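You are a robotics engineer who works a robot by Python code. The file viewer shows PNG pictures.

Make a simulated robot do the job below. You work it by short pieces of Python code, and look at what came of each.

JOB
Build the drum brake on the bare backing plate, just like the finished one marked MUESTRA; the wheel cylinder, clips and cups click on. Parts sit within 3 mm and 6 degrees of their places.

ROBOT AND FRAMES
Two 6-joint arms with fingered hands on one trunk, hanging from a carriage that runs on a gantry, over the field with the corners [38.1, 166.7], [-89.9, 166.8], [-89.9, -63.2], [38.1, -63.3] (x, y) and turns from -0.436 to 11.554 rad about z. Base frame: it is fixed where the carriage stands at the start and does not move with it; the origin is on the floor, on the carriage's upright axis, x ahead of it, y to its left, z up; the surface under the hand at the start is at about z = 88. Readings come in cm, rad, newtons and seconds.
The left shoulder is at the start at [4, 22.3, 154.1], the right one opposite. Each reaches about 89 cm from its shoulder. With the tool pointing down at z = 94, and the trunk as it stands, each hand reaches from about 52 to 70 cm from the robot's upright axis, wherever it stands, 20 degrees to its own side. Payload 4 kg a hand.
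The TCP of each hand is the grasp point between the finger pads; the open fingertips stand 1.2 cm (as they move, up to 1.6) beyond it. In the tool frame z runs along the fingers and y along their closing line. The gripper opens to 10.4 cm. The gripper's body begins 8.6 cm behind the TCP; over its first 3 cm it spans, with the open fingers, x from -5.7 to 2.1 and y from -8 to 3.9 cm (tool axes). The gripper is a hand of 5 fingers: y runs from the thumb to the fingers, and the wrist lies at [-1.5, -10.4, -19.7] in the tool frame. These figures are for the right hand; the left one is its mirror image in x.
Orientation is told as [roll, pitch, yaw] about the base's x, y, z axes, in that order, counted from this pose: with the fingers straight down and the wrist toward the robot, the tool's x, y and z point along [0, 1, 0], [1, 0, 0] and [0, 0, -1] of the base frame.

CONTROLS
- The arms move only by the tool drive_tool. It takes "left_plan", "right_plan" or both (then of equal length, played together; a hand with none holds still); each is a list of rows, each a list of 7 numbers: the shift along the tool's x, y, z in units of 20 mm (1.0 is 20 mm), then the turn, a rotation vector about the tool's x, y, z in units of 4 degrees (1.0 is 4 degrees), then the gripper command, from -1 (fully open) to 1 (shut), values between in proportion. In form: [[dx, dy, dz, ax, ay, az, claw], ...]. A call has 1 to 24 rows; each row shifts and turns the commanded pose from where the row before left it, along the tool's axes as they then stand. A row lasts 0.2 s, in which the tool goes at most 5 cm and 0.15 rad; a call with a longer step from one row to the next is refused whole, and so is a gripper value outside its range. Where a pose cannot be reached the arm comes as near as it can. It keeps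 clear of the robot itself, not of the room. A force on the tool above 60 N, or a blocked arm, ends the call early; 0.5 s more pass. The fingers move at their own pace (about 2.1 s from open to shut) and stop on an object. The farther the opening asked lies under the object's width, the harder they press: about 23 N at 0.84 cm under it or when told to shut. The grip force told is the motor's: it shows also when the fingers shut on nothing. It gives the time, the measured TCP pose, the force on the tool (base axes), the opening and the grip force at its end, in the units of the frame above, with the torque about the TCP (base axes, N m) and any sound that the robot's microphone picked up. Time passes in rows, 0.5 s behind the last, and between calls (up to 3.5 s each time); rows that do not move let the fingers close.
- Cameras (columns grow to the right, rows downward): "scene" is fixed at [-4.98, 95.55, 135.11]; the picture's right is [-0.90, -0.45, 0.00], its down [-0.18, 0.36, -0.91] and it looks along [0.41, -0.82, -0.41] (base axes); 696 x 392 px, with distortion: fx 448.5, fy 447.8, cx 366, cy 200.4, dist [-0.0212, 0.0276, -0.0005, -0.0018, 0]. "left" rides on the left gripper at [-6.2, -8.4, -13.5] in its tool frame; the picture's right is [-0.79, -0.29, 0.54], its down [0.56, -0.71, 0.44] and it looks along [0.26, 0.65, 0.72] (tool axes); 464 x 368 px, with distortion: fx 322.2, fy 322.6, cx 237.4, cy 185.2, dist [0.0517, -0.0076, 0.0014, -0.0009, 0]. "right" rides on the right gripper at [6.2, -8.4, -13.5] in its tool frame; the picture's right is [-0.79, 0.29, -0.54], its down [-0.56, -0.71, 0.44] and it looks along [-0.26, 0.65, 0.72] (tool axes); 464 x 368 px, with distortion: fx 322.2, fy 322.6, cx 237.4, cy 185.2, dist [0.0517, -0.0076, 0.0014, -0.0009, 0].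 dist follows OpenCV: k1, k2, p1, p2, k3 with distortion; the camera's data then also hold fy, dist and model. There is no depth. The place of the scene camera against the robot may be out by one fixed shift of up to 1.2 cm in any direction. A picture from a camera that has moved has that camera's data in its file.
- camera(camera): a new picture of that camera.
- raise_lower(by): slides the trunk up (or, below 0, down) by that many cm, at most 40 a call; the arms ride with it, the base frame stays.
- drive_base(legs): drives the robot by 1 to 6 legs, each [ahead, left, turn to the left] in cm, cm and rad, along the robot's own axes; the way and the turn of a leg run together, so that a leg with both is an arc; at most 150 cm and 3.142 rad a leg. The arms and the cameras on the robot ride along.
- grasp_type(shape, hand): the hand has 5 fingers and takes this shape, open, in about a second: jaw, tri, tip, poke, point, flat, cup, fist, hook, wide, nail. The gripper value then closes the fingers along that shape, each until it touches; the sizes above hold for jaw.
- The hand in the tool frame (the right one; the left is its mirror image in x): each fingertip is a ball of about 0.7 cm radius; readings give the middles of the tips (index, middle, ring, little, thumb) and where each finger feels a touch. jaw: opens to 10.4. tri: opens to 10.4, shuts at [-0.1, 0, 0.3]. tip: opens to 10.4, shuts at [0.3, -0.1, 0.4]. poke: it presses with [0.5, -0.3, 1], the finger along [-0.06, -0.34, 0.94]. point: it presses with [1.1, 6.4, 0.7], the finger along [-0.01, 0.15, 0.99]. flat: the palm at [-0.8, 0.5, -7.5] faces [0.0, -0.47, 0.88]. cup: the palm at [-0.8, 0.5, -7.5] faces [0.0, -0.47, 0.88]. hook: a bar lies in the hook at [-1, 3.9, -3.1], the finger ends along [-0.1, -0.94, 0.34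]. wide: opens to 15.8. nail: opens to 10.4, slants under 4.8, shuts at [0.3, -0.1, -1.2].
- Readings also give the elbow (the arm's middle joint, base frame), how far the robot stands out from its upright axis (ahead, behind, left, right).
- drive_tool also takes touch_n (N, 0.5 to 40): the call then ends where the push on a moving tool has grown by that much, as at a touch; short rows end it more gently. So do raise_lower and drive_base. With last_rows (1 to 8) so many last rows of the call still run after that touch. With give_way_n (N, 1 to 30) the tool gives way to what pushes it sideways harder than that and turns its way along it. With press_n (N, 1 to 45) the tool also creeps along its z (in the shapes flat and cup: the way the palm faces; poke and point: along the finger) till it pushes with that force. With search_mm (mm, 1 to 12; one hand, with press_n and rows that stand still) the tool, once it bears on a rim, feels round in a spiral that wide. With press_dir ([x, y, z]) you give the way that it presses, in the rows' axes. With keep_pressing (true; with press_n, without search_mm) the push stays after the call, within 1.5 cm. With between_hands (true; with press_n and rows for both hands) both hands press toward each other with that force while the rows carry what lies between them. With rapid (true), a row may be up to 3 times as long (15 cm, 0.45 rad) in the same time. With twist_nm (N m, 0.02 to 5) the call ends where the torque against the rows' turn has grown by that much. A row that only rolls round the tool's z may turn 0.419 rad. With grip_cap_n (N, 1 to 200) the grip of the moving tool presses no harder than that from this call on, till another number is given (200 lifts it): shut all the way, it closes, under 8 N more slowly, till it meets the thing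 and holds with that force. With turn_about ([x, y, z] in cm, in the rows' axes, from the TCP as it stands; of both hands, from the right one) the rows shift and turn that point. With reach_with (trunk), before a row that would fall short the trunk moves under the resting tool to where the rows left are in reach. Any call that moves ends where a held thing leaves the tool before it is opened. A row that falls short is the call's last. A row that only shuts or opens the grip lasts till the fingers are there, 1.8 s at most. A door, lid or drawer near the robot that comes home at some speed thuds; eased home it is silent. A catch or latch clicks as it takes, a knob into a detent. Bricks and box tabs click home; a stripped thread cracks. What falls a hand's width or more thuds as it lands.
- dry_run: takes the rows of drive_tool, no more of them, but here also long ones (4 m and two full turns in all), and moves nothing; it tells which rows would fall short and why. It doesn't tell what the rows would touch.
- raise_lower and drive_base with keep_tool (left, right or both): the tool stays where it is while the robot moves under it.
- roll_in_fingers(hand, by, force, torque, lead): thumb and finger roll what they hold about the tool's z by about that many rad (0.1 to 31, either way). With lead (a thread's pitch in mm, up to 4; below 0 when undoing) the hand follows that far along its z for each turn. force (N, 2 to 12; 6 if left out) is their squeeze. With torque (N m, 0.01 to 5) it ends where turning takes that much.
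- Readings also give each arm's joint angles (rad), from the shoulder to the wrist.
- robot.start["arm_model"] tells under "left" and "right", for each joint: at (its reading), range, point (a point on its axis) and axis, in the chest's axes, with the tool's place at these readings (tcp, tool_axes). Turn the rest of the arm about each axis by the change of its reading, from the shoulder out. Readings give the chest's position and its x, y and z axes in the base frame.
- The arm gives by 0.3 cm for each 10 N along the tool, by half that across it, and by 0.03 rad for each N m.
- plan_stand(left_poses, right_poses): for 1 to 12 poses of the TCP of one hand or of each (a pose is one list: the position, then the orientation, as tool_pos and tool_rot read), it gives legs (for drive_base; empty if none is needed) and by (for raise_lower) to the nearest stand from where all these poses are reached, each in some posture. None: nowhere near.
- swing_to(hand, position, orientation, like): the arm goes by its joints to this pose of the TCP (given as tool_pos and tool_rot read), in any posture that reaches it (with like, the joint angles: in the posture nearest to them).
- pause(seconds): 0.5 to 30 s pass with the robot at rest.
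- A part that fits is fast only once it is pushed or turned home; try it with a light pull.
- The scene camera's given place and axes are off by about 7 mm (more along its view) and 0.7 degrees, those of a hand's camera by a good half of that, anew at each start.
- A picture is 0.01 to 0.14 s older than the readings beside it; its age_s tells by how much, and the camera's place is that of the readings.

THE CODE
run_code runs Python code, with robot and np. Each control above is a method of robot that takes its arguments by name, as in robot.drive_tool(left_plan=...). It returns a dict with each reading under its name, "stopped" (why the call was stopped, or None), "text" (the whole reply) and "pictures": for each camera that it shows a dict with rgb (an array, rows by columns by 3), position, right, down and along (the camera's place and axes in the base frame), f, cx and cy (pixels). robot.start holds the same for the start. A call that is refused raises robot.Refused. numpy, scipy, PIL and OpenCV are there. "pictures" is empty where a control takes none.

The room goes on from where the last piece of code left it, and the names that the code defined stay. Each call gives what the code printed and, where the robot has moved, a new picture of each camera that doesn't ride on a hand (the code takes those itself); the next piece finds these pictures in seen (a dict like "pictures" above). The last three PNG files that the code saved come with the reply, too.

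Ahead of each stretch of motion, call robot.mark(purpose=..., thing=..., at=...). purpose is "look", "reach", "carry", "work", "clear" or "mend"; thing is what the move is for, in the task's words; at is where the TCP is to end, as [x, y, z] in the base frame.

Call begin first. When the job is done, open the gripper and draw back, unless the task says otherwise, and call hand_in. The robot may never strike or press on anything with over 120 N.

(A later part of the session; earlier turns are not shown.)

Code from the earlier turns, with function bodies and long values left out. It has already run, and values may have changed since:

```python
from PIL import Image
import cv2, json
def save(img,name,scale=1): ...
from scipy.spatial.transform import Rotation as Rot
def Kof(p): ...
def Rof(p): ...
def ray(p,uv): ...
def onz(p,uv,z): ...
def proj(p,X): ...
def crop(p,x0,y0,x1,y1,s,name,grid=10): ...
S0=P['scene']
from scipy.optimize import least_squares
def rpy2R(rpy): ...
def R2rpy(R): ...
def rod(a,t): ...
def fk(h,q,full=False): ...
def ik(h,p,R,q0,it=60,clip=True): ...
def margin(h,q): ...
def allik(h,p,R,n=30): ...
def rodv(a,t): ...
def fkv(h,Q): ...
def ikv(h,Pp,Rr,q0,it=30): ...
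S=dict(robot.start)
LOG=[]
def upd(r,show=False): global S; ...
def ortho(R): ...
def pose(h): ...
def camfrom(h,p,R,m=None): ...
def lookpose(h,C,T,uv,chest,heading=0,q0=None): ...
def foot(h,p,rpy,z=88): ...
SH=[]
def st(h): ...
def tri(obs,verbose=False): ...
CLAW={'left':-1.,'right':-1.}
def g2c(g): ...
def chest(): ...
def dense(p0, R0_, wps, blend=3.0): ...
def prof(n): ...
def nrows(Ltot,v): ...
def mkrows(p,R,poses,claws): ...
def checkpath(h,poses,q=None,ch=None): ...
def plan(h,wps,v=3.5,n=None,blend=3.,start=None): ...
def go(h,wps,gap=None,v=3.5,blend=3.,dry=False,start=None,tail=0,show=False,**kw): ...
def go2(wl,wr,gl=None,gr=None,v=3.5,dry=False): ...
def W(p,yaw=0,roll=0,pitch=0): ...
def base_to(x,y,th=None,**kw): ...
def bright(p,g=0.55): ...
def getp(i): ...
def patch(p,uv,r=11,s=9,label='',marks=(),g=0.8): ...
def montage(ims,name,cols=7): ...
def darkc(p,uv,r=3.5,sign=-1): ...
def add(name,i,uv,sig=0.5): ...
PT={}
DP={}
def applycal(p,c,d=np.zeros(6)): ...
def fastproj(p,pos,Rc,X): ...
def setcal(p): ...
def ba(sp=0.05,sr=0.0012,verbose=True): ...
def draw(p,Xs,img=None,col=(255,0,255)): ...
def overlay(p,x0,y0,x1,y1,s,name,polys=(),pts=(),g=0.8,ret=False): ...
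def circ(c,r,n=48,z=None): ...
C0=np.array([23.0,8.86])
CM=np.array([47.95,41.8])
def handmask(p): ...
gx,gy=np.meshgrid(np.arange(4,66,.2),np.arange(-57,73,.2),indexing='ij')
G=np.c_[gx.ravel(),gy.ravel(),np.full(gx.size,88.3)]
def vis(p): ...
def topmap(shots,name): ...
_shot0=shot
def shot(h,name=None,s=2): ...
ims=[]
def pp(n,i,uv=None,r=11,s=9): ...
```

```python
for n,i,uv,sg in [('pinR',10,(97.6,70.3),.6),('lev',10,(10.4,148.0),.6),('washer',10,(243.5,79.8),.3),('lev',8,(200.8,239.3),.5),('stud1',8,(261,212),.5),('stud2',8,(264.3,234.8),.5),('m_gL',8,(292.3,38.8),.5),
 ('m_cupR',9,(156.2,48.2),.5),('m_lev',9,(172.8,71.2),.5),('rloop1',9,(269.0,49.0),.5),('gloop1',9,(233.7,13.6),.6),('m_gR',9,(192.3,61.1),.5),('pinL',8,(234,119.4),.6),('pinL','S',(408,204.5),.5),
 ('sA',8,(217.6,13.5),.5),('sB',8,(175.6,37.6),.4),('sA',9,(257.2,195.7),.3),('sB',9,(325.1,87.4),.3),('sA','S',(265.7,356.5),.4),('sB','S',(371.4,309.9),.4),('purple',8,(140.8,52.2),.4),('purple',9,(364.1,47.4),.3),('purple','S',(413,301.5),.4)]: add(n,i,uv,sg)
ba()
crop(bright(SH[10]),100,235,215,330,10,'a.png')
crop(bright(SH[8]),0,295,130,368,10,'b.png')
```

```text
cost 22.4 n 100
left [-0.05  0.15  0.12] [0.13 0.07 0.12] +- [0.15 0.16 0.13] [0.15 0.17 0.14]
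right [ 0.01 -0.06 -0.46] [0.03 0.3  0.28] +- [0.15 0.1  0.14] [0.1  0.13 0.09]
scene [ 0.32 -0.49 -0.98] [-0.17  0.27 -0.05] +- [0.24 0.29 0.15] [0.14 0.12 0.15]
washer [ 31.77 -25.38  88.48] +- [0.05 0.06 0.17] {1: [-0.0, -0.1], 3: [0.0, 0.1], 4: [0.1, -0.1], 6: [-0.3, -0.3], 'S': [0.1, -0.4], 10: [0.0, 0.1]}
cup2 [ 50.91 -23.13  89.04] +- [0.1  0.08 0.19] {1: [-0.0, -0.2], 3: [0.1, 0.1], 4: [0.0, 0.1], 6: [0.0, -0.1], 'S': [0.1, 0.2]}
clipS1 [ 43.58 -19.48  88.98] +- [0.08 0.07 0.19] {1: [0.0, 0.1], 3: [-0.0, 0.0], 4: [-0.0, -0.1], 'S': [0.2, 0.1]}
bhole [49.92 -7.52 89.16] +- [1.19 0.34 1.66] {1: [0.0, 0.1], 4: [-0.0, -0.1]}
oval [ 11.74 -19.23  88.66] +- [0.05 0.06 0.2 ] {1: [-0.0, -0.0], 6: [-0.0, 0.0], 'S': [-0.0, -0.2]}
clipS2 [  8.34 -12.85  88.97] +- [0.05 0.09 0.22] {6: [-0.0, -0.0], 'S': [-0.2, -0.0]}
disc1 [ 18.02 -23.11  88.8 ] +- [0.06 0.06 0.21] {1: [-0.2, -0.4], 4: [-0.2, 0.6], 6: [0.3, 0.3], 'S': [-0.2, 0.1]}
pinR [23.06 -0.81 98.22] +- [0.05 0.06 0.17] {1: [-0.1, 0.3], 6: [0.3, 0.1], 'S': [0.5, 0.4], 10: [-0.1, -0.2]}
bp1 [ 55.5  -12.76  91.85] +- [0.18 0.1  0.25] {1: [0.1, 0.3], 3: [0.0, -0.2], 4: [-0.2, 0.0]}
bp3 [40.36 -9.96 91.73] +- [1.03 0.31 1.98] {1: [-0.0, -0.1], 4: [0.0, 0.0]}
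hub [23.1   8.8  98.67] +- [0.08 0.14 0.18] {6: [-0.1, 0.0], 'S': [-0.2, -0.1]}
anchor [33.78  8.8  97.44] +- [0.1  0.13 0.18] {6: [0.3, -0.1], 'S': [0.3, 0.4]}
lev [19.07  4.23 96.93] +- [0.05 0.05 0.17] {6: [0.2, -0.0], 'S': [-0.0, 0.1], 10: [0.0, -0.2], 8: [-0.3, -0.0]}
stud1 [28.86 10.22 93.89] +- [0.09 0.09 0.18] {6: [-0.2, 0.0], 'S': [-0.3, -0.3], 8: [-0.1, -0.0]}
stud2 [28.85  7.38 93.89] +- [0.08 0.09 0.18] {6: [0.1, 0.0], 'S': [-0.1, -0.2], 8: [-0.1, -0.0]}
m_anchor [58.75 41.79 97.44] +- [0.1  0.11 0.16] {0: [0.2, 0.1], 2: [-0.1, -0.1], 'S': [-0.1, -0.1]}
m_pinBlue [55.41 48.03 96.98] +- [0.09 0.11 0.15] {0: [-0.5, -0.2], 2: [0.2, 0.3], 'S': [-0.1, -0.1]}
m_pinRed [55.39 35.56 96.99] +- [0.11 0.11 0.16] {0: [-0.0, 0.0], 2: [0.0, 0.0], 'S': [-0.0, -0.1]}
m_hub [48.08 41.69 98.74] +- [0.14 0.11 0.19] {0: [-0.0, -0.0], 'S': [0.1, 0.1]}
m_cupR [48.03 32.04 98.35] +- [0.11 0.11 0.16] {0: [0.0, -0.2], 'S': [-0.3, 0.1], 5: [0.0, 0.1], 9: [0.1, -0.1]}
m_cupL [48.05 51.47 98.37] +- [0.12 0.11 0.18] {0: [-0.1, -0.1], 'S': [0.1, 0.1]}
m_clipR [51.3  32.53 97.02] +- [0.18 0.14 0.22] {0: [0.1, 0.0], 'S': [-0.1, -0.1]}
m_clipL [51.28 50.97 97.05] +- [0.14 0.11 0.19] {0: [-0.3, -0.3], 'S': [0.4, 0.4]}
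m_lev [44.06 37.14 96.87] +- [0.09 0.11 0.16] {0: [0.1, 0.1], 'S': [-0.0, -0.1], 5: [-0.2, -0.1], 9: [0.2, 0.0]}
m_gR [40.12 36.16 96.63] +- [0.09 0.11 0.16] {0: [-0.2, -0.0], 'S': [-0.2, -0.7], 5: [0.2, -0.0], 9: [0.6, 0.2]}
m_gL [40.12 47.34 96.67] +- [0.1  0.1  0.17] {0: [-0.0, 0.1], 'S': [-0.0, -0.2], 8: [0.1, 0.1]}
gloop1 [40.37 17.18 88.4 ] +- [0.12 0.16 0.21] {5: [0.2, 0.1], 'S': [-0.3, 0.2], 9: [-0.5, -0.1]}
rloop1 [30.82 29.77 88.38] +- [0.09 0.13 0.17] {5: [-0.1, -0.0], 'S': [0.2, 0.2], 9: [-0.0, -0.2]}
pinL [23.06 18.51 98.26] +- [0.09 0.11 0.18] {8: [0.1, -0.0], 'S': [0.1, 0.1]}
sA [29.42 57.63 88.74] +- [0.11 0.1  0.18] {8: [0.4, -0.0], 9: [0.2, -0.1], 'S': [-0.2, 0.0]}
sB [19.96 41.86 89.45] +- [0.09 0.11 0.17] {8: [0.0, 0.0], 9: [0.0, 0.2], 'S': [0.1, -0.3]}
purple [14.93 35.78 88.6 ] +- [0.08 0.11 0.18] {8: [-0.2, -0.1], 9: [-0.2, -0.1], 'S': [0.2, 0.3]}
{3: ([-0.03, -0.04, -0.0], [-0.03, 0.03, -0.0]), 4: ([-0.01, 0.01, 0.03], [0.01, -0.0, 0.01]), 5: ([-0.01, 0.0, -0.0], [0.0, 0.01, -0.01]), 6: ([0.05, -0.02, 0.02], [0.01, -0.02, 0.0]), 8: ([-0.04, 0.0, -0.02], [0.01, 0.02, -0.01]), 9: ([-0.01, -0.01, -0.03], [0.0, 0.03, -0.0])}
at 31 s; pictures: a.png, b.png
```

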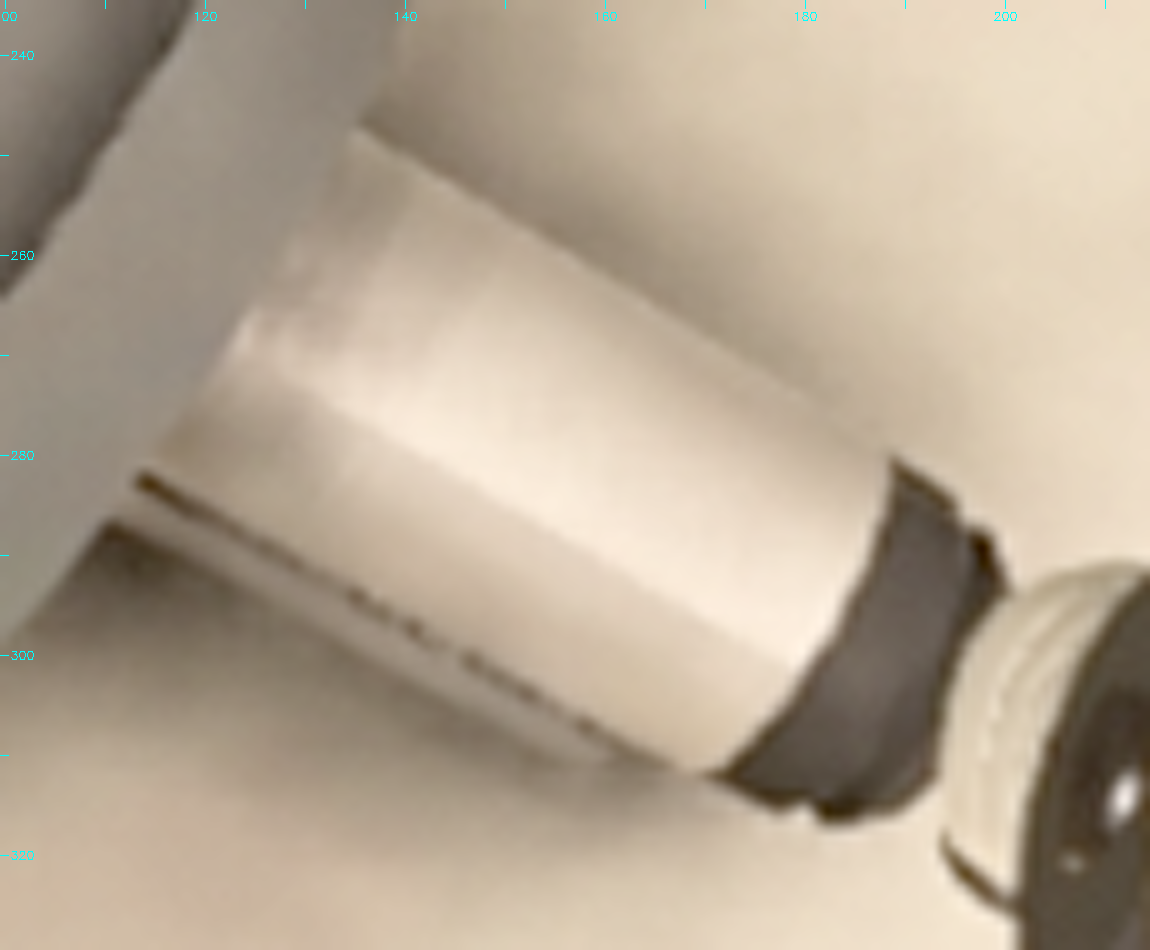

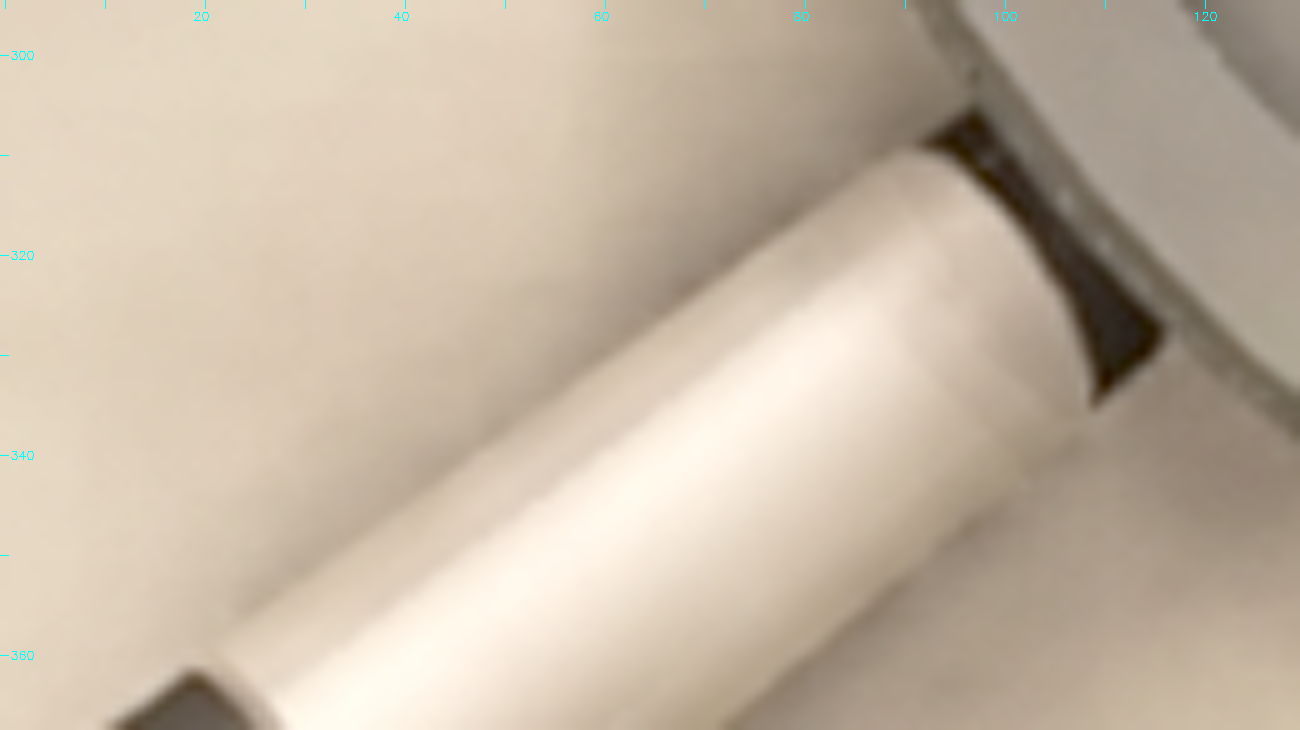

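```python
def fitcyl(sil,ends,x0,fix={}):
    def un(x):
        x=np.array(x); 
        for k,v in fix.items(): x[k]=v
        return x[:3],np.array([np.cos(x[3]),np.sin(x[3]),0]),x[4],x[5]
    def f(x):
        c,a,r,hl=un(x); out=[]
        for i,uvs in sil.items():
            p=getp(i)
            for d in ray(p,uvs):
                n=np.cross(d,a); n/=np.linalg.norm(n); out.append(abs((c-p['position'])@n)-r)
        for (i,sg),uvs in ends.items():
            p=getp(i); u=np.cross(a,[0,0,1.]); t=np.linspace(0,2*np.pi,720)
            pr=fastproj(p,p['position'],Rof(p),c+sg*hl*a+r*(np.outer(np.cos(t),u)+np.outer(np.sin(t),[0,0,1.])))
            for uv in uvs: out.append(np.linalg.norm(pr-uv,axis=1).min()*np.linalg.norm(c-p['position'])/p['f'])
        return np.array(out)
    s=least_squares(f,x0,diff_step=1e-4); x=s.x
    for k,v in fix.items(): x[k]=v
    print('c',x[:3].round(2),'az',np.degrees(x[3]).round(1),'r',x[4].round(2),'hl',x[5].round(2),'rms',np.sqrt((s.fun**2).mean()).round(3)); return x
cy=fitcyl({10:[(135.5,246.7),(188.7,280),(114,281.3),(168,311)],8:[(91,308.7),(22,357.5),(108.7,335.5),(72,367)],6:[(57,112.2),(103,102.5),(67,136.5),(108,127.5)]},
 {(10,-1):[(188.7,281.5),(186,291),(181,301),(175,308.5)],(8,1):[(92,309.3),(99,313.5),(104.5,321),(108.5,331)],(8,-1):[(20,361.5),(25.5,367)],(6,-1):[(58,113.5),(64,122),(66.7,131)],(6,1):[(106,103.5),(111,110),(113.7,118),(112.5,124)]},[11.7,-2.3,90.2,.7,1.3,2.9])
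cm=fitcyl({2:[(331,307.5),(402,309),(341,349.5)],0:[(282.5,162.3),(315,137.3),(293,176),(325.5,149)]},{(2,1):[(326,312),(323.3,325),(327,340),(334,348)],(2,-1):[(396,312.5),(392.5,324),(394,340),(402,355)],(0,1):[(283,163.5),(287.5,170),(292,175.5)],(0,-1):[(316,137.8),(321.5,143),(325,148.5)]},[53.8,41.7,95,1.57,1.3,2.9])
print('foot corners',onz(SH[6],[(66,144),(104,133)],88.3).round(2),onz(SH[10],[(110,286.5),(157,310.5)],88.3).round(2))
```

```text
c [11.55 -2.52 90.23] az 39.6 r 1.24 hl 2.8 rms 0.141
c [53.65 41.64 95.81] az 90.1 r 1.13 hl 2.56 rms 0.116
foot corners [[10.42 -4.87 88.3 ]
 [13.84 -1.99 88.3 ]] [[12.04 -0.57 88.3 ]
 [ 9.07 -3.18 88.3 ]]
at 31 s; pictures: none, as the robot has not moved
```

```python
def polydist(pr,uv):
    a=pr[:-1];b=pr[1:];d=b-a;t=np.clip(((uv-a)*d).sum(1)/np.maximum((d*d).sum(1),1e-12),0,1); q=a+d*t[:,None]; k=np.linalg.norm(q-uv,axis=1).argmin()
    e=np.array(uv)-q[k]; return np.linalg.norm(e)*np.sign(d[k,0]*e[1]-d[k,1]*e[0])
def cylcirc(x,s,r=None,n=90):
    a=np.array([np.cos(x[3]),np.sin(x[3]),0]); u=np.cross(a,[0,0,1.]); t=np.linspace(0,2*np.pi,n)
    return x[:3]+s*a+(r or x[4])*(np.outer(np.cos(t),u)+np.outer(np.sin(t),[0,0,1.]))
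def fitcyl(sil,ends,x0,fix={}):
    def un(x):
        x=np.array(x)
        for k,v in fix.items(): x[k]=v
        return x
    def f(x):
        x=un(x); c=x[:3]; a=np.array([np.cos(x[3]),np.sin(x[3]),0]); out=[]
        for i,uvs in sil.items():
            p=getp(i)
            for d in ray(p,uvs):
                n=np.cross(d,a); n/=np.linalg.norm(n); out.append(abs((c-p['position'])@n)-x[4])
        for (i,sg),uvs in ends.items():
            p=getp(i); pr=fastproj(p,p['position'],Rof(p),cylcirc(x,sg*x[5]))
            for uv in uvs: out.append(polydist(pr,uv)*np.linalg.norm(c-p['position'])/p['f'])
        return np.array(out)
    s=least_squares(f,x0,loss='soft_l1',f_scale=.05); x=un(s.x)
    print('c',x[:3].round(2),'az',np.degrees(x[3]).round(1),'r',x[4].round(2),'hl',x[5].round(2),'res',s.fun.round(2)); return x
cy=fitcyl({10:[(135.5,246.7),(188.7,280),(114,281.3),(168,311)],8:[(91,308.7),(22,357.5),(108.7,335.5),(72,367)],6:[(57,112.2),(103,102.5),(67,136.5),(108,127.5)]},
 {(10,-1):[(188.7,281.5),(186,291),(181,301),(175,308.5)],(8,1):[(92,309.3),(99,313.5),(104.5,321),(108.5,331)],(8,-1):[(20,361.5),(25.5,367)],(6,-1):[(58,113.5),(64,122),(66.7,131)],(6,1):[(106,103.5),(111,110),(113.7,118),(112.5,124)]},[11.4,-2.6,90.2,.7,1.3,2.9])
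cm=fitcyl({2:[(331,307.5),(402,309),(341,349.5)],0:[(282.5,162.3),(315,137.3),(293,176),(325.5,149)]},{(2,1):[(326,312),(323.3,325),(327,340),(334,348)],(2,-1):[(396,312.5),(392.5,324),(394,340),(402,355)],(0,1):[(283,163.5),(287.5,170),(292,175.5)],(0,-1):[(316,137.8),(321.5,143),(325,148.5)]},[53.85,41.75,95,1.57,1.3,2.9])
f_=lambda x:[cylcirc(x,x[5]),cylcirc(x,-x[5])]
ims=[overlay(SH[10],100,235,215,330,6,'',f_(cy),ret=True),overlay(SH[6],25,70,140,165,6,'',f_(cy),ret=True),overlay(SH[8],5,273,120,368,6,'',f_(cy),ret=True),overlay(SH[2],315,273,430,368,6,'',f_(cm),ret=True)]
montage(ims,'a.png',2)
```

```text
c [11.52 -2.55 90.25] az 39.5 r 1.25 hl 2.75 res [ 0.08  0.02  0.06  0.01 -0.02  0.01  0.07  0.15 -0.    0.05 -0.04  0.14
  0.    0.02 -0.    0.01  0.13 -0.4  -0.49 -0.06 -0.11 -0.1   0.04 -0.02
 -0.02 -0.08 -0.23 -0.21 -0.11]
c [53.73 41.7  95.58] az 89.3 r 1.21 hl 2.55 res [ 0.01  0.05  0.14  0.06 -0.03 -0.33 -0.48 -0.03 -0.08 -0.02  0.14  0.
 -0.03  0.    0.04 -0.02  0.02  0.03 -0.    0.05  0.06]
at 31 s; pictures: a.png
```

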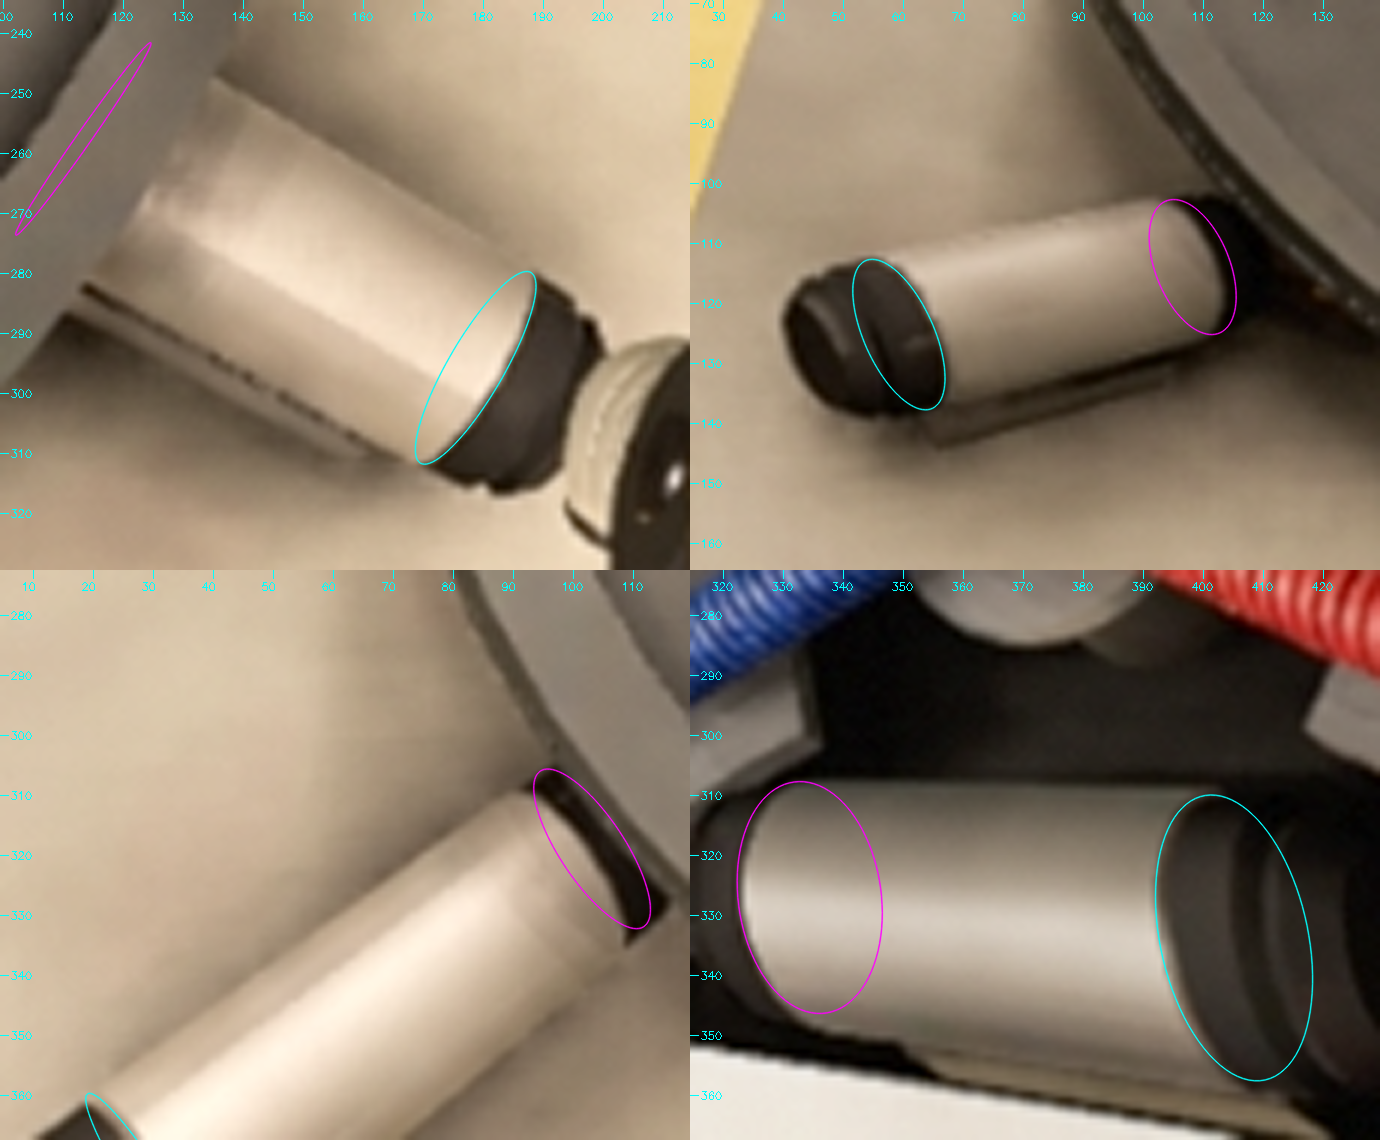

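```python
def fitcyl(sil,ends,x0,fix={}):
    def un(x):
        x=np.array(x)
        for k,v in fix.items(): x[k]=v
        return x
    def f(x):
        x=un(x); c=x[:3]; a=np.array([np.cos(x[3]),np.sin(x[3]),0]); out=[]
        for i,uvs in sil.items():
            p=getp(i)
            for d in ray(p,uvs):
                n=np.cross(d,a); n/=np.linalg.norm(n); out.append(abs((c-p['position'])@n)-x[4])
        for (i,sg),uvs in ends.items():
            p=getp(i); w=p['position']-c; w-=a*(w@a); w/=np.linalg.norm(w); u=np.cross(a,w); t=np.linspace(-1.7,1.7,50)
            pr=fastproj(p,p['position'],Rof(p),c+sg*x[5]*a+x[4]*(np.outer(np.cos(t),w)+np.outer(np.sin(t),u)))
            for uv in uvs: out.append(polydist(pr,uv)*np.linalg.norm(c-p['position'])/p['f'])
        return np.array(out)
    s=least_squares(f,x0,loss='soft_l1',f_scale=.05); x=un(s.x)
    print('c',x[:3].round(2),'az',np.degrees(x[3]).round(1),'r',x[4].round(2),'hl',x[5].round(2),'res',s.fun.round(2)); return x
cy=fitcyl({10:[(135.5,246.7),(188.7,280),(114,281.3),(168,311)],8:[(91,308.7),(22,357.5),(108.7,335.5),(72,367)],6:[(57,112.2),(103,102.5),(67,136.5),(108,127.5)]},
 {(10,-1):[(188.7,281.5),(186,291),(181,301),(175,308.5)],(8,1):[(92,309.3),(99,313.5),(104.5,321),(108.5,331)],(8,-1):[(20,361.5),(25.5,367)],(6,-1):[(58,113.5),(64,122),(66.7,131)],(6,1):[(106,103.5),(111,110),(113.7,118),(112.5,124)]},[11.4,-2.6,90.2,.7,1.3,2.6])
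cm=fitcyl({2:[(331,307.5),(402,309),(341,349.5)],0:[(282.5,162.3),(315,137.3)]},{(2,1):[(326,312),(323.3,325),(327,340),(334,348)],(2,-1):[(396,312.5),(392.5,324),(394,340),(402,355)],(0,1):[(283,163.5),(287.5,170),(292,175.5)],(0,-1):[(316,137.8),(321.5,143),(325,148.5)]},[53.85,41.75,95,1.57,1.3,2.6])
```

```text
c [11.39 -2.7  90.23] az 39.2 r 1.29 hl 2.59 res [ 0.01 -0.04  0.06 -0.   -0.01 -0.   -0.02  0.07 -0.01  0.06 -0.11  0.05
 -0.06 -0.06 -0.03 -0.04  0.06  0.01  0.03  0.06  0.09  0.05 -0.05  0.
  0.01 -0.13 -0.08 -0.1  -0.01]
c [53.77 41.74 95.37] az 89.5 r 1.31 hl 2.53 res [-0.03 -0.01  0.01  0.1  -0.01 -0.04  0.    0.01 -0.02  0.01  0.01 -0.01
  0.02  0.03 -0.01 -0.01 -0.02  0.03 -0.06]
at 31 s; pictures: none, as the robot has not moved
```

```python
def cur(h):
    for p in SH[::-1]:
        if p['h']==h:
            if np.allclose(p['rp'],S[h+'_tool_pos'],atol=1e-6): return p['tp'].copy(),p['tR'].copy()
            break
    return pose(h)
def grip(h,gap,rows=1,**kw):
    CLAW[h]=g2c(gap); return upd(robot.drive_tool(**{h+'_plan':[[0,0,0,0,0,0,CLAW[h]]]*rows},**kw))
def rep(h):
    print(h,'pos',S[h+'_tool_pos'],'rot',S[h+'_tool_rot'],'F',S[h+'_wrist_force'],'T',S[h+'_ft_torque'],'gap',S[h+'_finger_gap'],'grip',S[h+'_grasp_force'],'t',S['time_s'])
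    ex={k:v for k,v in LOG[-1].items() if k not in KN and k!='text'}
    if ex: print(ex)
KN=set(robot.start.keys())
yawc=np.radians(-50.8)
go('right',[W((10.30,-3.58,90.5),yawc)],start=cur('right'),v=2.5); rep('right')
b=shot('right','r0.png',2); print(b['tp'])
r=grip('right',0,grip_cap_n=20); print(r['text'])
b=shot('right','r.png',2); print(b['tp'])
```

```text
right pos [10.39, -3.6, 90.52] rot [-0.005, -0.004, -0.882] F [0.5, 0.3, 0.0] T [0.0, 0.01, -0.02] gap 4.6 grip 0.1 t 32.4
{"right joints allow a turn about the tool's z of": [2.094, -3.665]}
shot 11 right
[10.3869787  -3.5444231  90.64519798]
time_s: 35.0
left_tool_pos: [16.06, 70.09, 113.09]
left_tool_rot: [0.003, 0.099, -1.001]
left_wrist_force: [-0.7, -0.9, -1.0]
left_mean force: [-0.1, -0.25, 0.1]
left_ft_torque: [-0.02, 0.03, 0.02]
left_finger_gap: 2.48
left_grasp_force: 0.1
left_shape: nail
left_fingertips: [[-0.83, 1.81, -1.27], [0.98, -0.4, -4.75], [2.54, -0.87, -5.58], [4.17, -1.04, -6.11], [-0.07, -2.0, -1.33]]
left_joint angles: [-0.161, 0.813, 0.0, 2.143, 1.126, -1.346, -0.583]
left_elbow: [-18.61, 83.19, 130.16]
right_tool_pos: [10.38, -3.62, 90.51]
right_tool_rot: [-0.005, -0.004, -0.882]
right_wrist_force: [0.0, 1.1, 0.1]
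right_mean force: [0.13, 0.12, 0.12]
right_ft_torque: [0.01, 0.02, 0.01]
right_finger_gap: 1.91
right_grasp_force: 19.6
right_shape: tri
right_fingertips: [[0.7, 1.59, 0.44], [-1.05, 1.48, 0.43], [-2.69, -0.52, -6.58], [-4.18, -0.75, -6.88], [-0.01, -1.84, 0.32]]
right_touch: [[0.72, 1.21, 0.44], [-0.93, 1.05, 0.36], -, -, [-0.07, -1.33, 0.35]]
right_joint angles: [-0.332, 0.126, 0.0, 1.518, -0.538, -0.857, 1.232]
right_elbow: [-26.35, 9.18, 120.55]
right joints allow a turn about the tool's z of: [2.094, -3.665]
trunk travel left (down, up): [-71.4, 8.6]
robot x, y, heading: [-21.64, 35.78, -0.003]
stands out: [45.1, 10.7, 55.3, 45.0]
chest position: [-22.09, 35.69, 154.13]
chest axes: [[1.0, -0.001, 0.0], [0.001, 1.0, 0.0001], [0.0, -0.0001, 1.0]]
shot 12 right
[10.38384027 -3.5611135  90.63288263]
at 35 s; pictures: scene, r0.png, r.png
```

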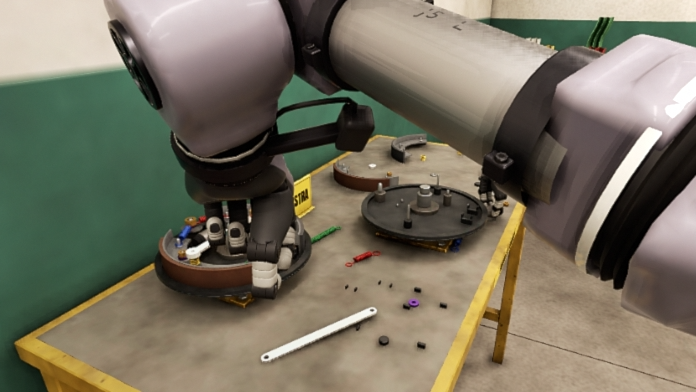

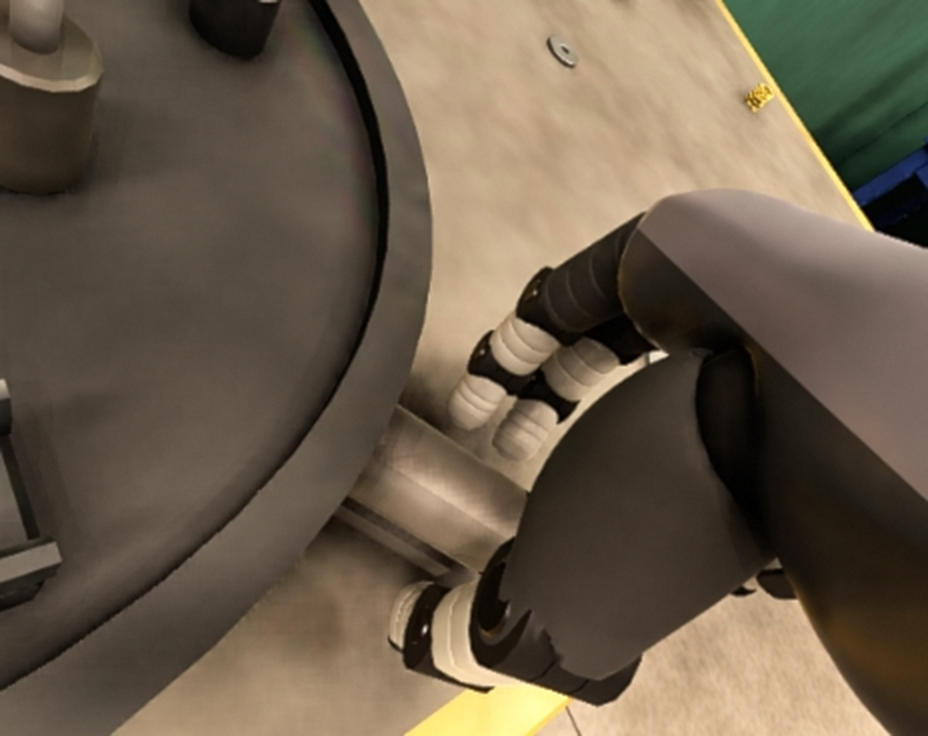

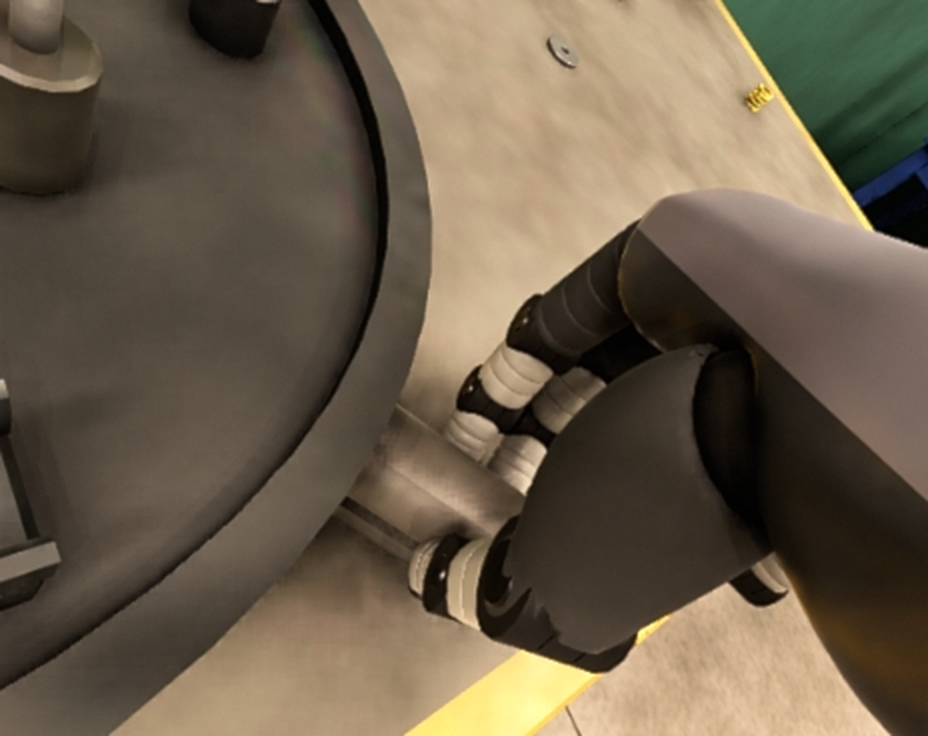

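```python
def Rz(a): return rod([0,0,1],a)
def inhand(p,c,Rw=np.eye(3)): return p['tR'].T@(np.array(c)-p['tp']),p['tR'].T@Rw
def toolfor(ih,c,Rw=np.eye(3)):
    R=Rw@ih[1].T; return np.array(c,float)-R@ih[0],R
ihc=inhand(SH[12],cy[:3],Rz(cy[3])); print(ihc[0])
C0=np.array([23.07,8.82])
pT,RT=toolfor(ihc,[28.85,8.80,95.37],Rz(np.pi/2)); print(pT,R2rpy(RT))
p0,R0_=cur('right'); u=np.array([np.cos(cy[3]),np.sin(cy[3]),0])
robot.mark(purpose='carry',thing='wheel cylinder',at=pT.tolist())
up=lambda p,dz:np.array(p,float)+[0,0,dz]
go('right',[(up(p0,.6),R0_),(up(p0-2.6*u,1.0),R0_),(up(p0-2.6*u,12.5),R0_),(up(pT,7.5),RT),(up(pT,3.2),RT)],start=(p0,R0_),v=3.2,blend=2.5); rep('right')
b=shot('right','r.png',2.5); print(b['tp'],R2rpy(b['tR']),S['right_fingertips'])
```

```text
[ 1.32523689 -0.02443096  0.39238315]
[28.88073669  7.4770888  95.76971921] [-0.00545828 -0.0046124   0.00615961]
right pos [28.97, 7.31, 98.78] rot [-0.001, -0.009, 0.0] F [0.0, 0.3, -2.6] T [-0.06, 0.03, 0.03] gap 1.84 grip 20.4 t 38.8
{'right_touch': [[0.76, 1.23, 0.41], [-0.99, 1.12, 0.34], None, None, [-0.02, -1.35, 0.28]], "right joints allow a turn about the tool's z of": [2.618, -2.094]}
shot 13 right
[28.94628328  7.26695038 98.96819617] [-0.00071812 -0.00755149  0.00077961] [[0.7, 1.59, 0.44], [-1.05, 1.48, 0.43], [-2.74, -0.55, -6.5], [-4.34, -0.68, -7.09], [-0.01, -1.84, 0.32]]
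at 39 s; pictures: scene, r.png
```

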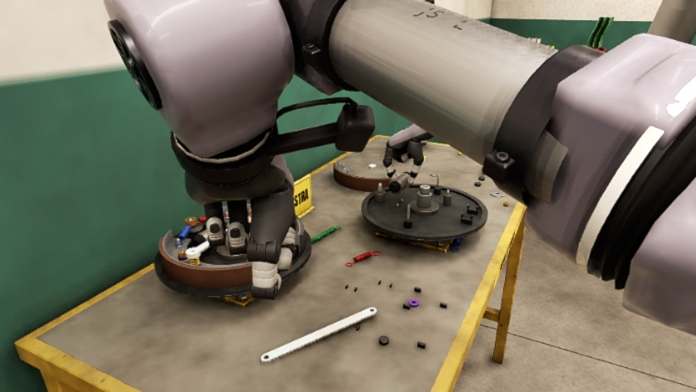

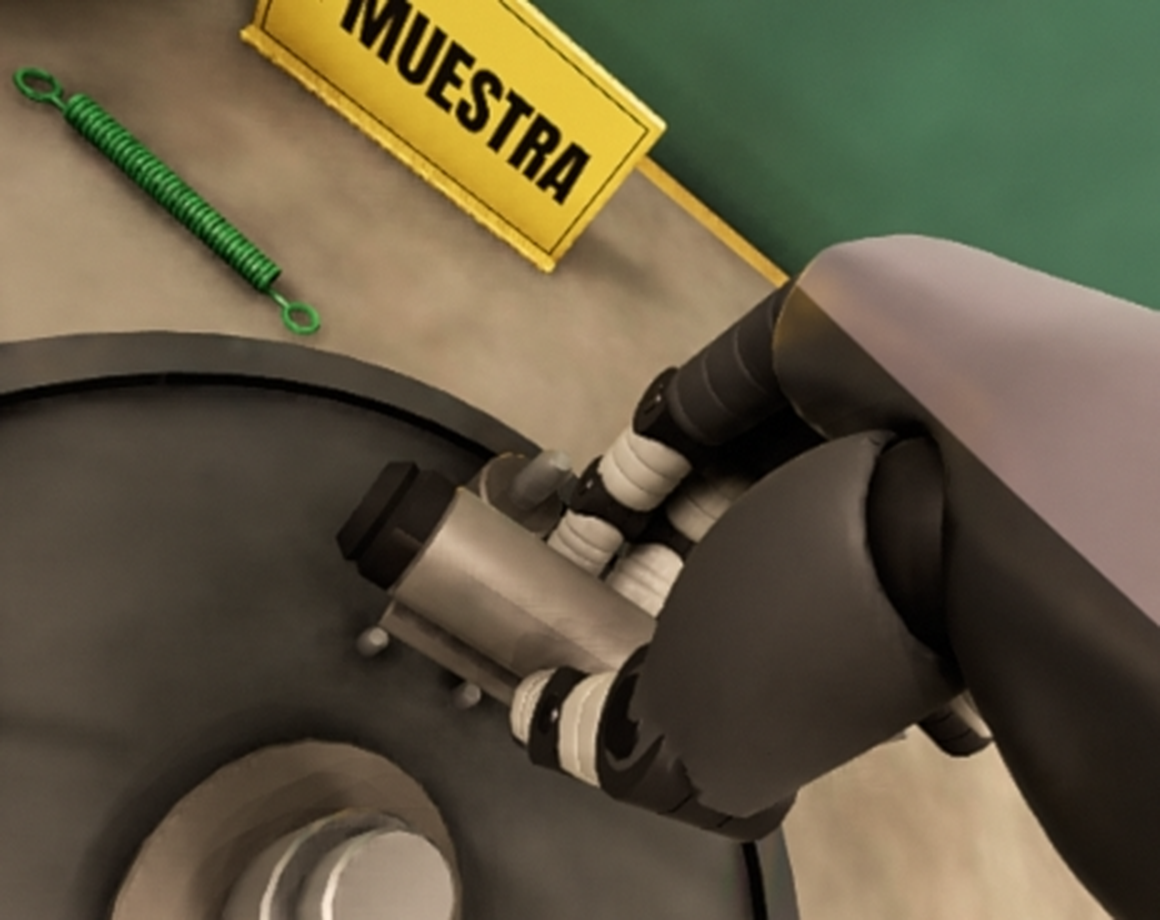

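```python
def cylwire(c,Rw):
    t=np.linspace(0,2*np.pi,60); out=[]
    for s in (2.57,-2.57): out.append(c+(np.c_[np.full(60,s),1.3*np.cos(t),1.3*np.sin(t)])@Rw.T)
    for z in (-1.96,-1.3): out.append(c+np.array([[2.15,1.08,z],[2.15,-1.08,z],[-2.15,-1.08,z],[-2.15,1.08,z],[2.15,1.08,z]])@Rw.T)
    return out
p=SH[13]; c=p['tp']+p['tR']@ihc[0]; Rw=p['tR']@ihc[1]; print(c)
overlay(p,120,170,280,300,8,'a.png',cylwire(c,Rw),[PT['stud1'],PT['stud2'],PT['anchor']])
p=SH[12]; overlay(p,150,180,280,310,8,'b.png',cylwire(p['tp']+p['tR']@ihc[0],p['tR']@ihc[1]))
montage([pp(n,13) for n in ['stud1','stud2','anchor','gloop1']]+[pp('hub',13,r=33,s=3)[:207,:207].copy() if False else pp('washer',11),pp('washer',12)],'c.png',6)
```

```text
[28.92379031  8.59188801 98.57468817]
at 39 s; pictures: a.png, b.png, c.png
```

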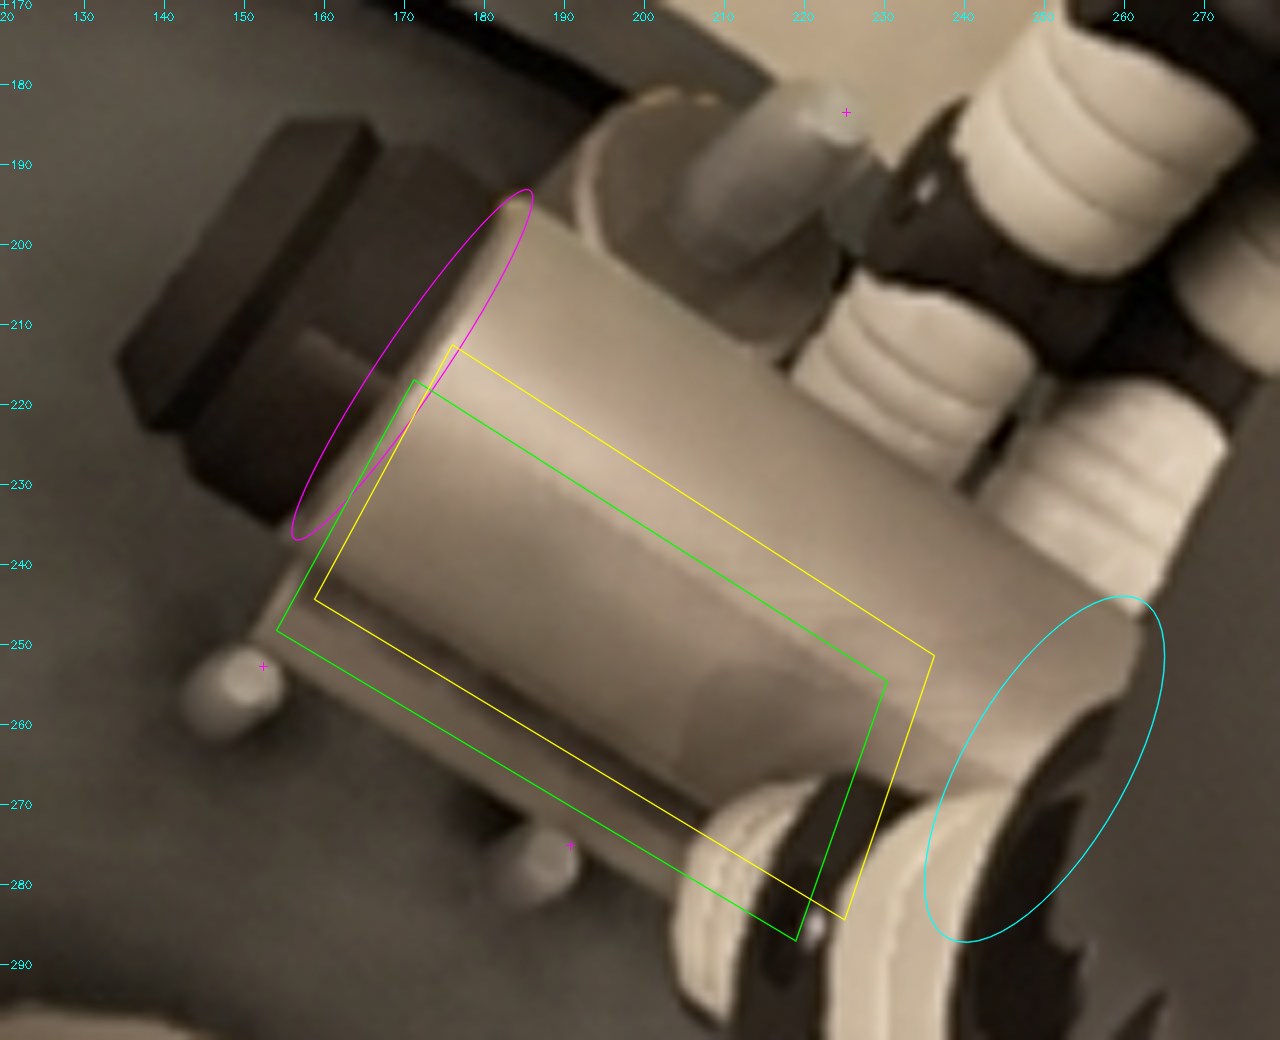

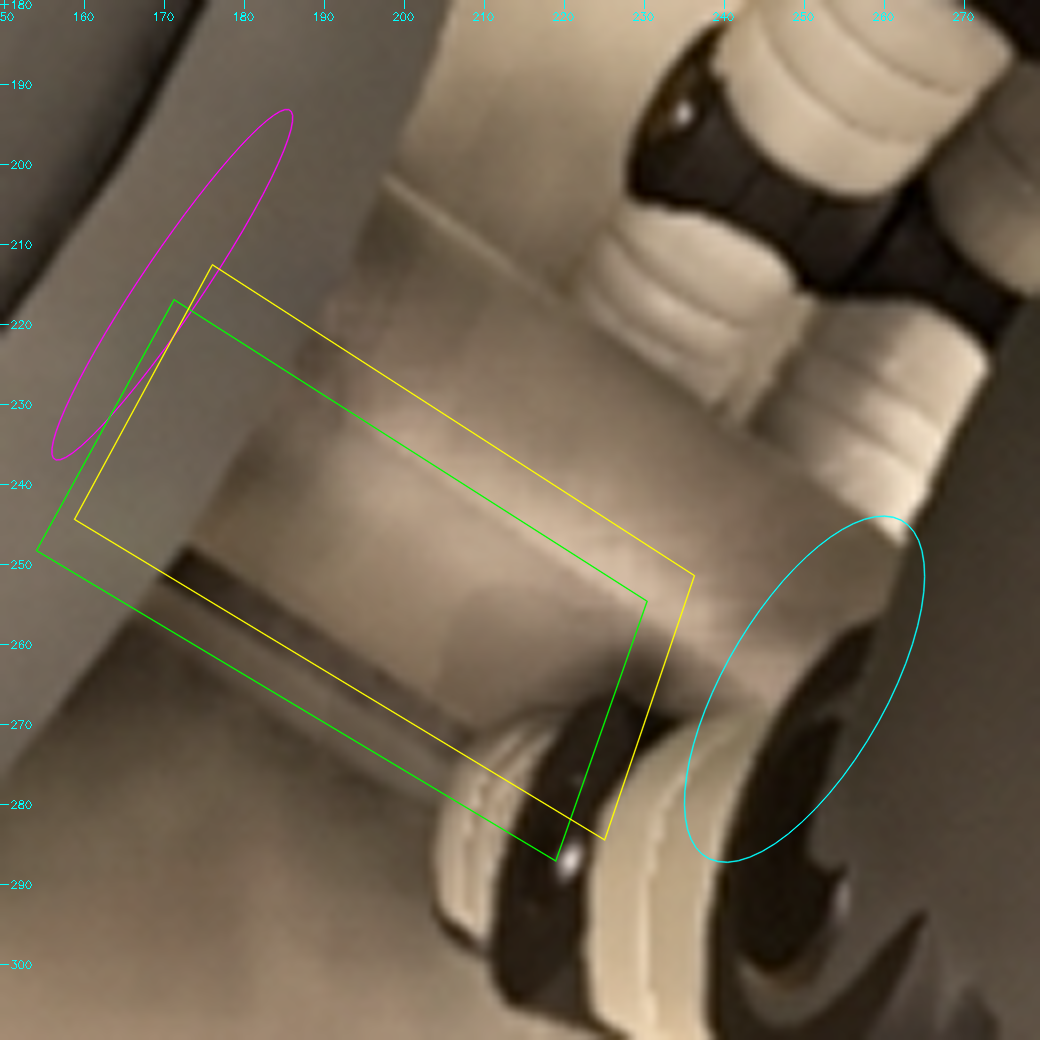

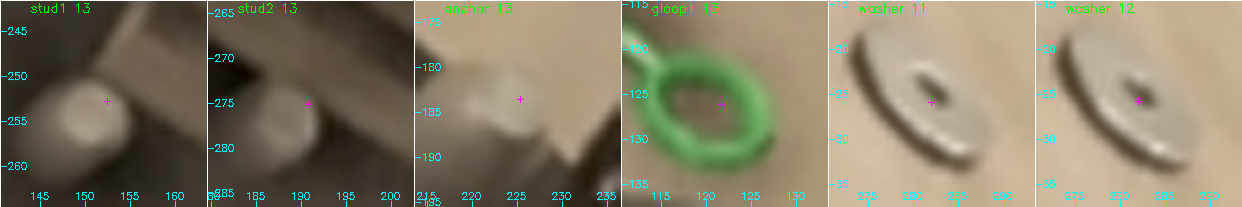

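```python
for n,i,uv,sg in [('stud1',13,(150.0,254.8),.5),('stud2',13,(188.4,277.0),.5),('anchor',13,(223.3,183.3),.8),('gloop1',13,(120.2,126.5),.5),('washer',11,(282,24.7),.4),('washer',12,(282.2,25),.4)]: add(n,i,uv,sg)
ba(sp=0.08,sr=0.0015,verbose=['stud','anchor','lev','pin','hub','washer'])
def tpose(p):
    d=DP.get(p['i'],np.zeros(6)); return p['tp']+d[:3],Rot.from_rotvec(d[3:]).as_matrix()@p['tR']
for p in SH:
    if p['h']=='right' and p['i'] in DP: print(p['i'],(p['rp']-p['tp']).round(2),DP[p['i']][:3].round(2),np.degrees(p['rr']-R2rpy(p['tR'])).round(2),np.degrees(DP[p['i']][3:]).round(2))
```

```text
cost 21.3 n 112
left [0.01 0.19 0.15] [0.13 0.06 0.09] +- [0.15 0.16 0.13] [0.17 0.18 0.14]
right [ 0.05 -0.05 -0.38] [0.04 0.21 0.28] +- [0.15 0.1  0.15] [0.11 0.13 0.1 ]
scene [ 0.37 -0.42 -0.97] [-0.16  0.24 -0.1 ] +- [0.23 0.28 0.17] [0.14 0.12 0.15]
washer [ 31.78 -25.36  88.47] +- [0.07 0.08 0.18] {1: [0.0, -0.1], 3: [-0.0, 0.0], 4: [0.1, -0.1], 6: [-0.3, -0.4], 'S': [0.1, -0.4], 10: [0.1, 0.1], 11: [0.0, 0.1], 12: [-0.0, 0.1]}
pinR [23.07 -0.82 98.2 ] +- [0.06 0.07 0.18] {1: [-0.1, 0.3], 6: [0.3, 0.1], 'S': [0.5, 0.3], 10: [-0.2, -0.2]}
hub [23.11  8.81 98.63] +- [0.08 0.14 0.19] {6: [-0.1, 0.0], 'S': [-0.2, -0.2]}
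anchor [33.82  8.85 97.39] +- [0.09 0.09 0.18] {6: [0.5, -0.1], 'S': [0.1, 0.4], 13: [-0.1, 0.3]}
lev [19.06  4.21 96.91] +- [0.06 0.07 0.18] {6: [0.1, -0.1], 'S': [0.0, 0.0], 10: [-0.0, -0.0], 8: [-0.1, 0.1]}
stud1 [28.82 10.22 93.84] +- [0.07 0.07 0.18] {6: [-0.4, 0.0], 'S': [-0.1, -0.3], 8: [-0.2, -0.0], 13: [0.1, -0.1]}
stud2 [28.82  7.39 93.84] +- [0.07 0.08 0.18] {6: [-0.2, 0.0], 'S': [-0.0, -0.1], 8: [-0.2, -0.1], 13: [0.1, -0.1]}
pinL [23.05 18.51 98.21] +- [0.09 0.12 0.19] {8: [0.1, -0.0], 'S': [0.1, 0.1]}
{3: ([-0.04, -0.02, -0.0], [-0.01, 0.02, -0.01]), 4: ([-0.0, 0.02, 0.05], [0.01, -0.0, 0.02]), 5: ([0.0, 0.01, 0.0], [0.01, 0.0, -0.01]), 6: ([0.05, -0.03, 0.04], [0.01, -0.02, 0.02]), 8: ([-0.07, -0.01, -0.04], [0.02, 0.02, -0.03]), 9: ([-0.03, -0.04, -0.06], [-0.01, 0.03, 0.01])}
1 [ 0.18  0.08 -0.07] [ 0.04  0.05 -0.02] [ 0.06 -0.06 -0.01] [ 0.02 -0.05  0.03]
3 [ 0.01  0.01 -0.12] [-0.04 -0.02 -0.  ] [ 0.08  0.03 -0.14] [-0.01  0.02 -0.01]
4 [-0.04  0.12 -0.04] [-0.    0.02  0.05] [ 0.07 -0.02 -0.04] [ 0.01 -0.    0.02]
6 [-0.18 -0.3  -0.04] [ 0.05 -0.03  0.04] [0.08 0.1  0.01] [ 0.01 -0.02  0.02]
8 [-0.18 -0.05 -0.3 ] [-0.07 -0.01 -0.04] [ 0.17  0.06 -0.15] [ 0.02  0.02 -0.03]
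10 [ 0.05 -0.04 -0.02] [0.02 0.03 0.03] [-0.01 -0.01 -0.15] [ 0.    0.   -0.03]
11 [ 0.   -0.06 -0.13] [-0.03 -0.01 -0.03] [ 0.05  0.04 -0.12] [ 0.01  0.01 -0.02]
12 [-0.   -0.06 -0.12] [-0.01  0.   -0.02] [ 0.03  0.04 -0.14] [ 0.01  0.01 -0.  ]
13 [ 0.02  0.04 -0.19] [ 0.09 -0.04  0.03] [-0.02 -0.08 -0.04] [-0. -0. -0.]
at 39 s; pictures: none, as the robot has not moved
```

```python
ihc=(tpose(SH[12])[1].T@(cy[:3]-tpose(SH[12])[0])+[0.02,-0.03,0],ihc[1])
pT,RT=toolfor(ihc,[28.82,8.805,95.33],Rz(np.pi/2)); print(pT)
p0,R0_=tpose(SH[13])
r=go('right',[(up(pT,1.6),RT),(up(pT,-0.3),RT)],start=(p0,R0_),v=0.5,blend=.8,touch_n=6); print(r['text'].split('left_tool_pos')[0]); rep('right')
b=shot('right','r.png',2); print(b['tp'],R2rpy(b['tR']))
```

```text
[28.87179424  7.45530301 95.70899269]
STOPPED: stopped in row 9 (right hand): the force on the tool changed by as much as was asked; the commanded pose now lies on the row's line, as far along as the tool got
time_s: 41.2

right pos [28.92, 7.49, 96.0] rot [-0.004, -0.002, 0.001] F [1.0, 0.3, -2.2] T [-0.02, -0.04, 0.02] gap 1.84 grip 19.9 t 41.2
{'right_touch': [[0.75, 1.22, 0.5], [-1.01, 1.1, 0.43], None, None, [0.05, -1.36, 0.29]], "right joints allow a turn about the tool's z of": [2.269, -1.92], 'stopped in row 9 (right hand)': "the force on the tool changed by as much as was asked; the commanded pose now lies on the row's line, as far along as the tool got"}
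shot 14 right
[28.8578392   7.54866763 96.27581659] [-0.00496482 -0.0017697   0.00064963]
at 41 s; pictures: scene, r.png
```

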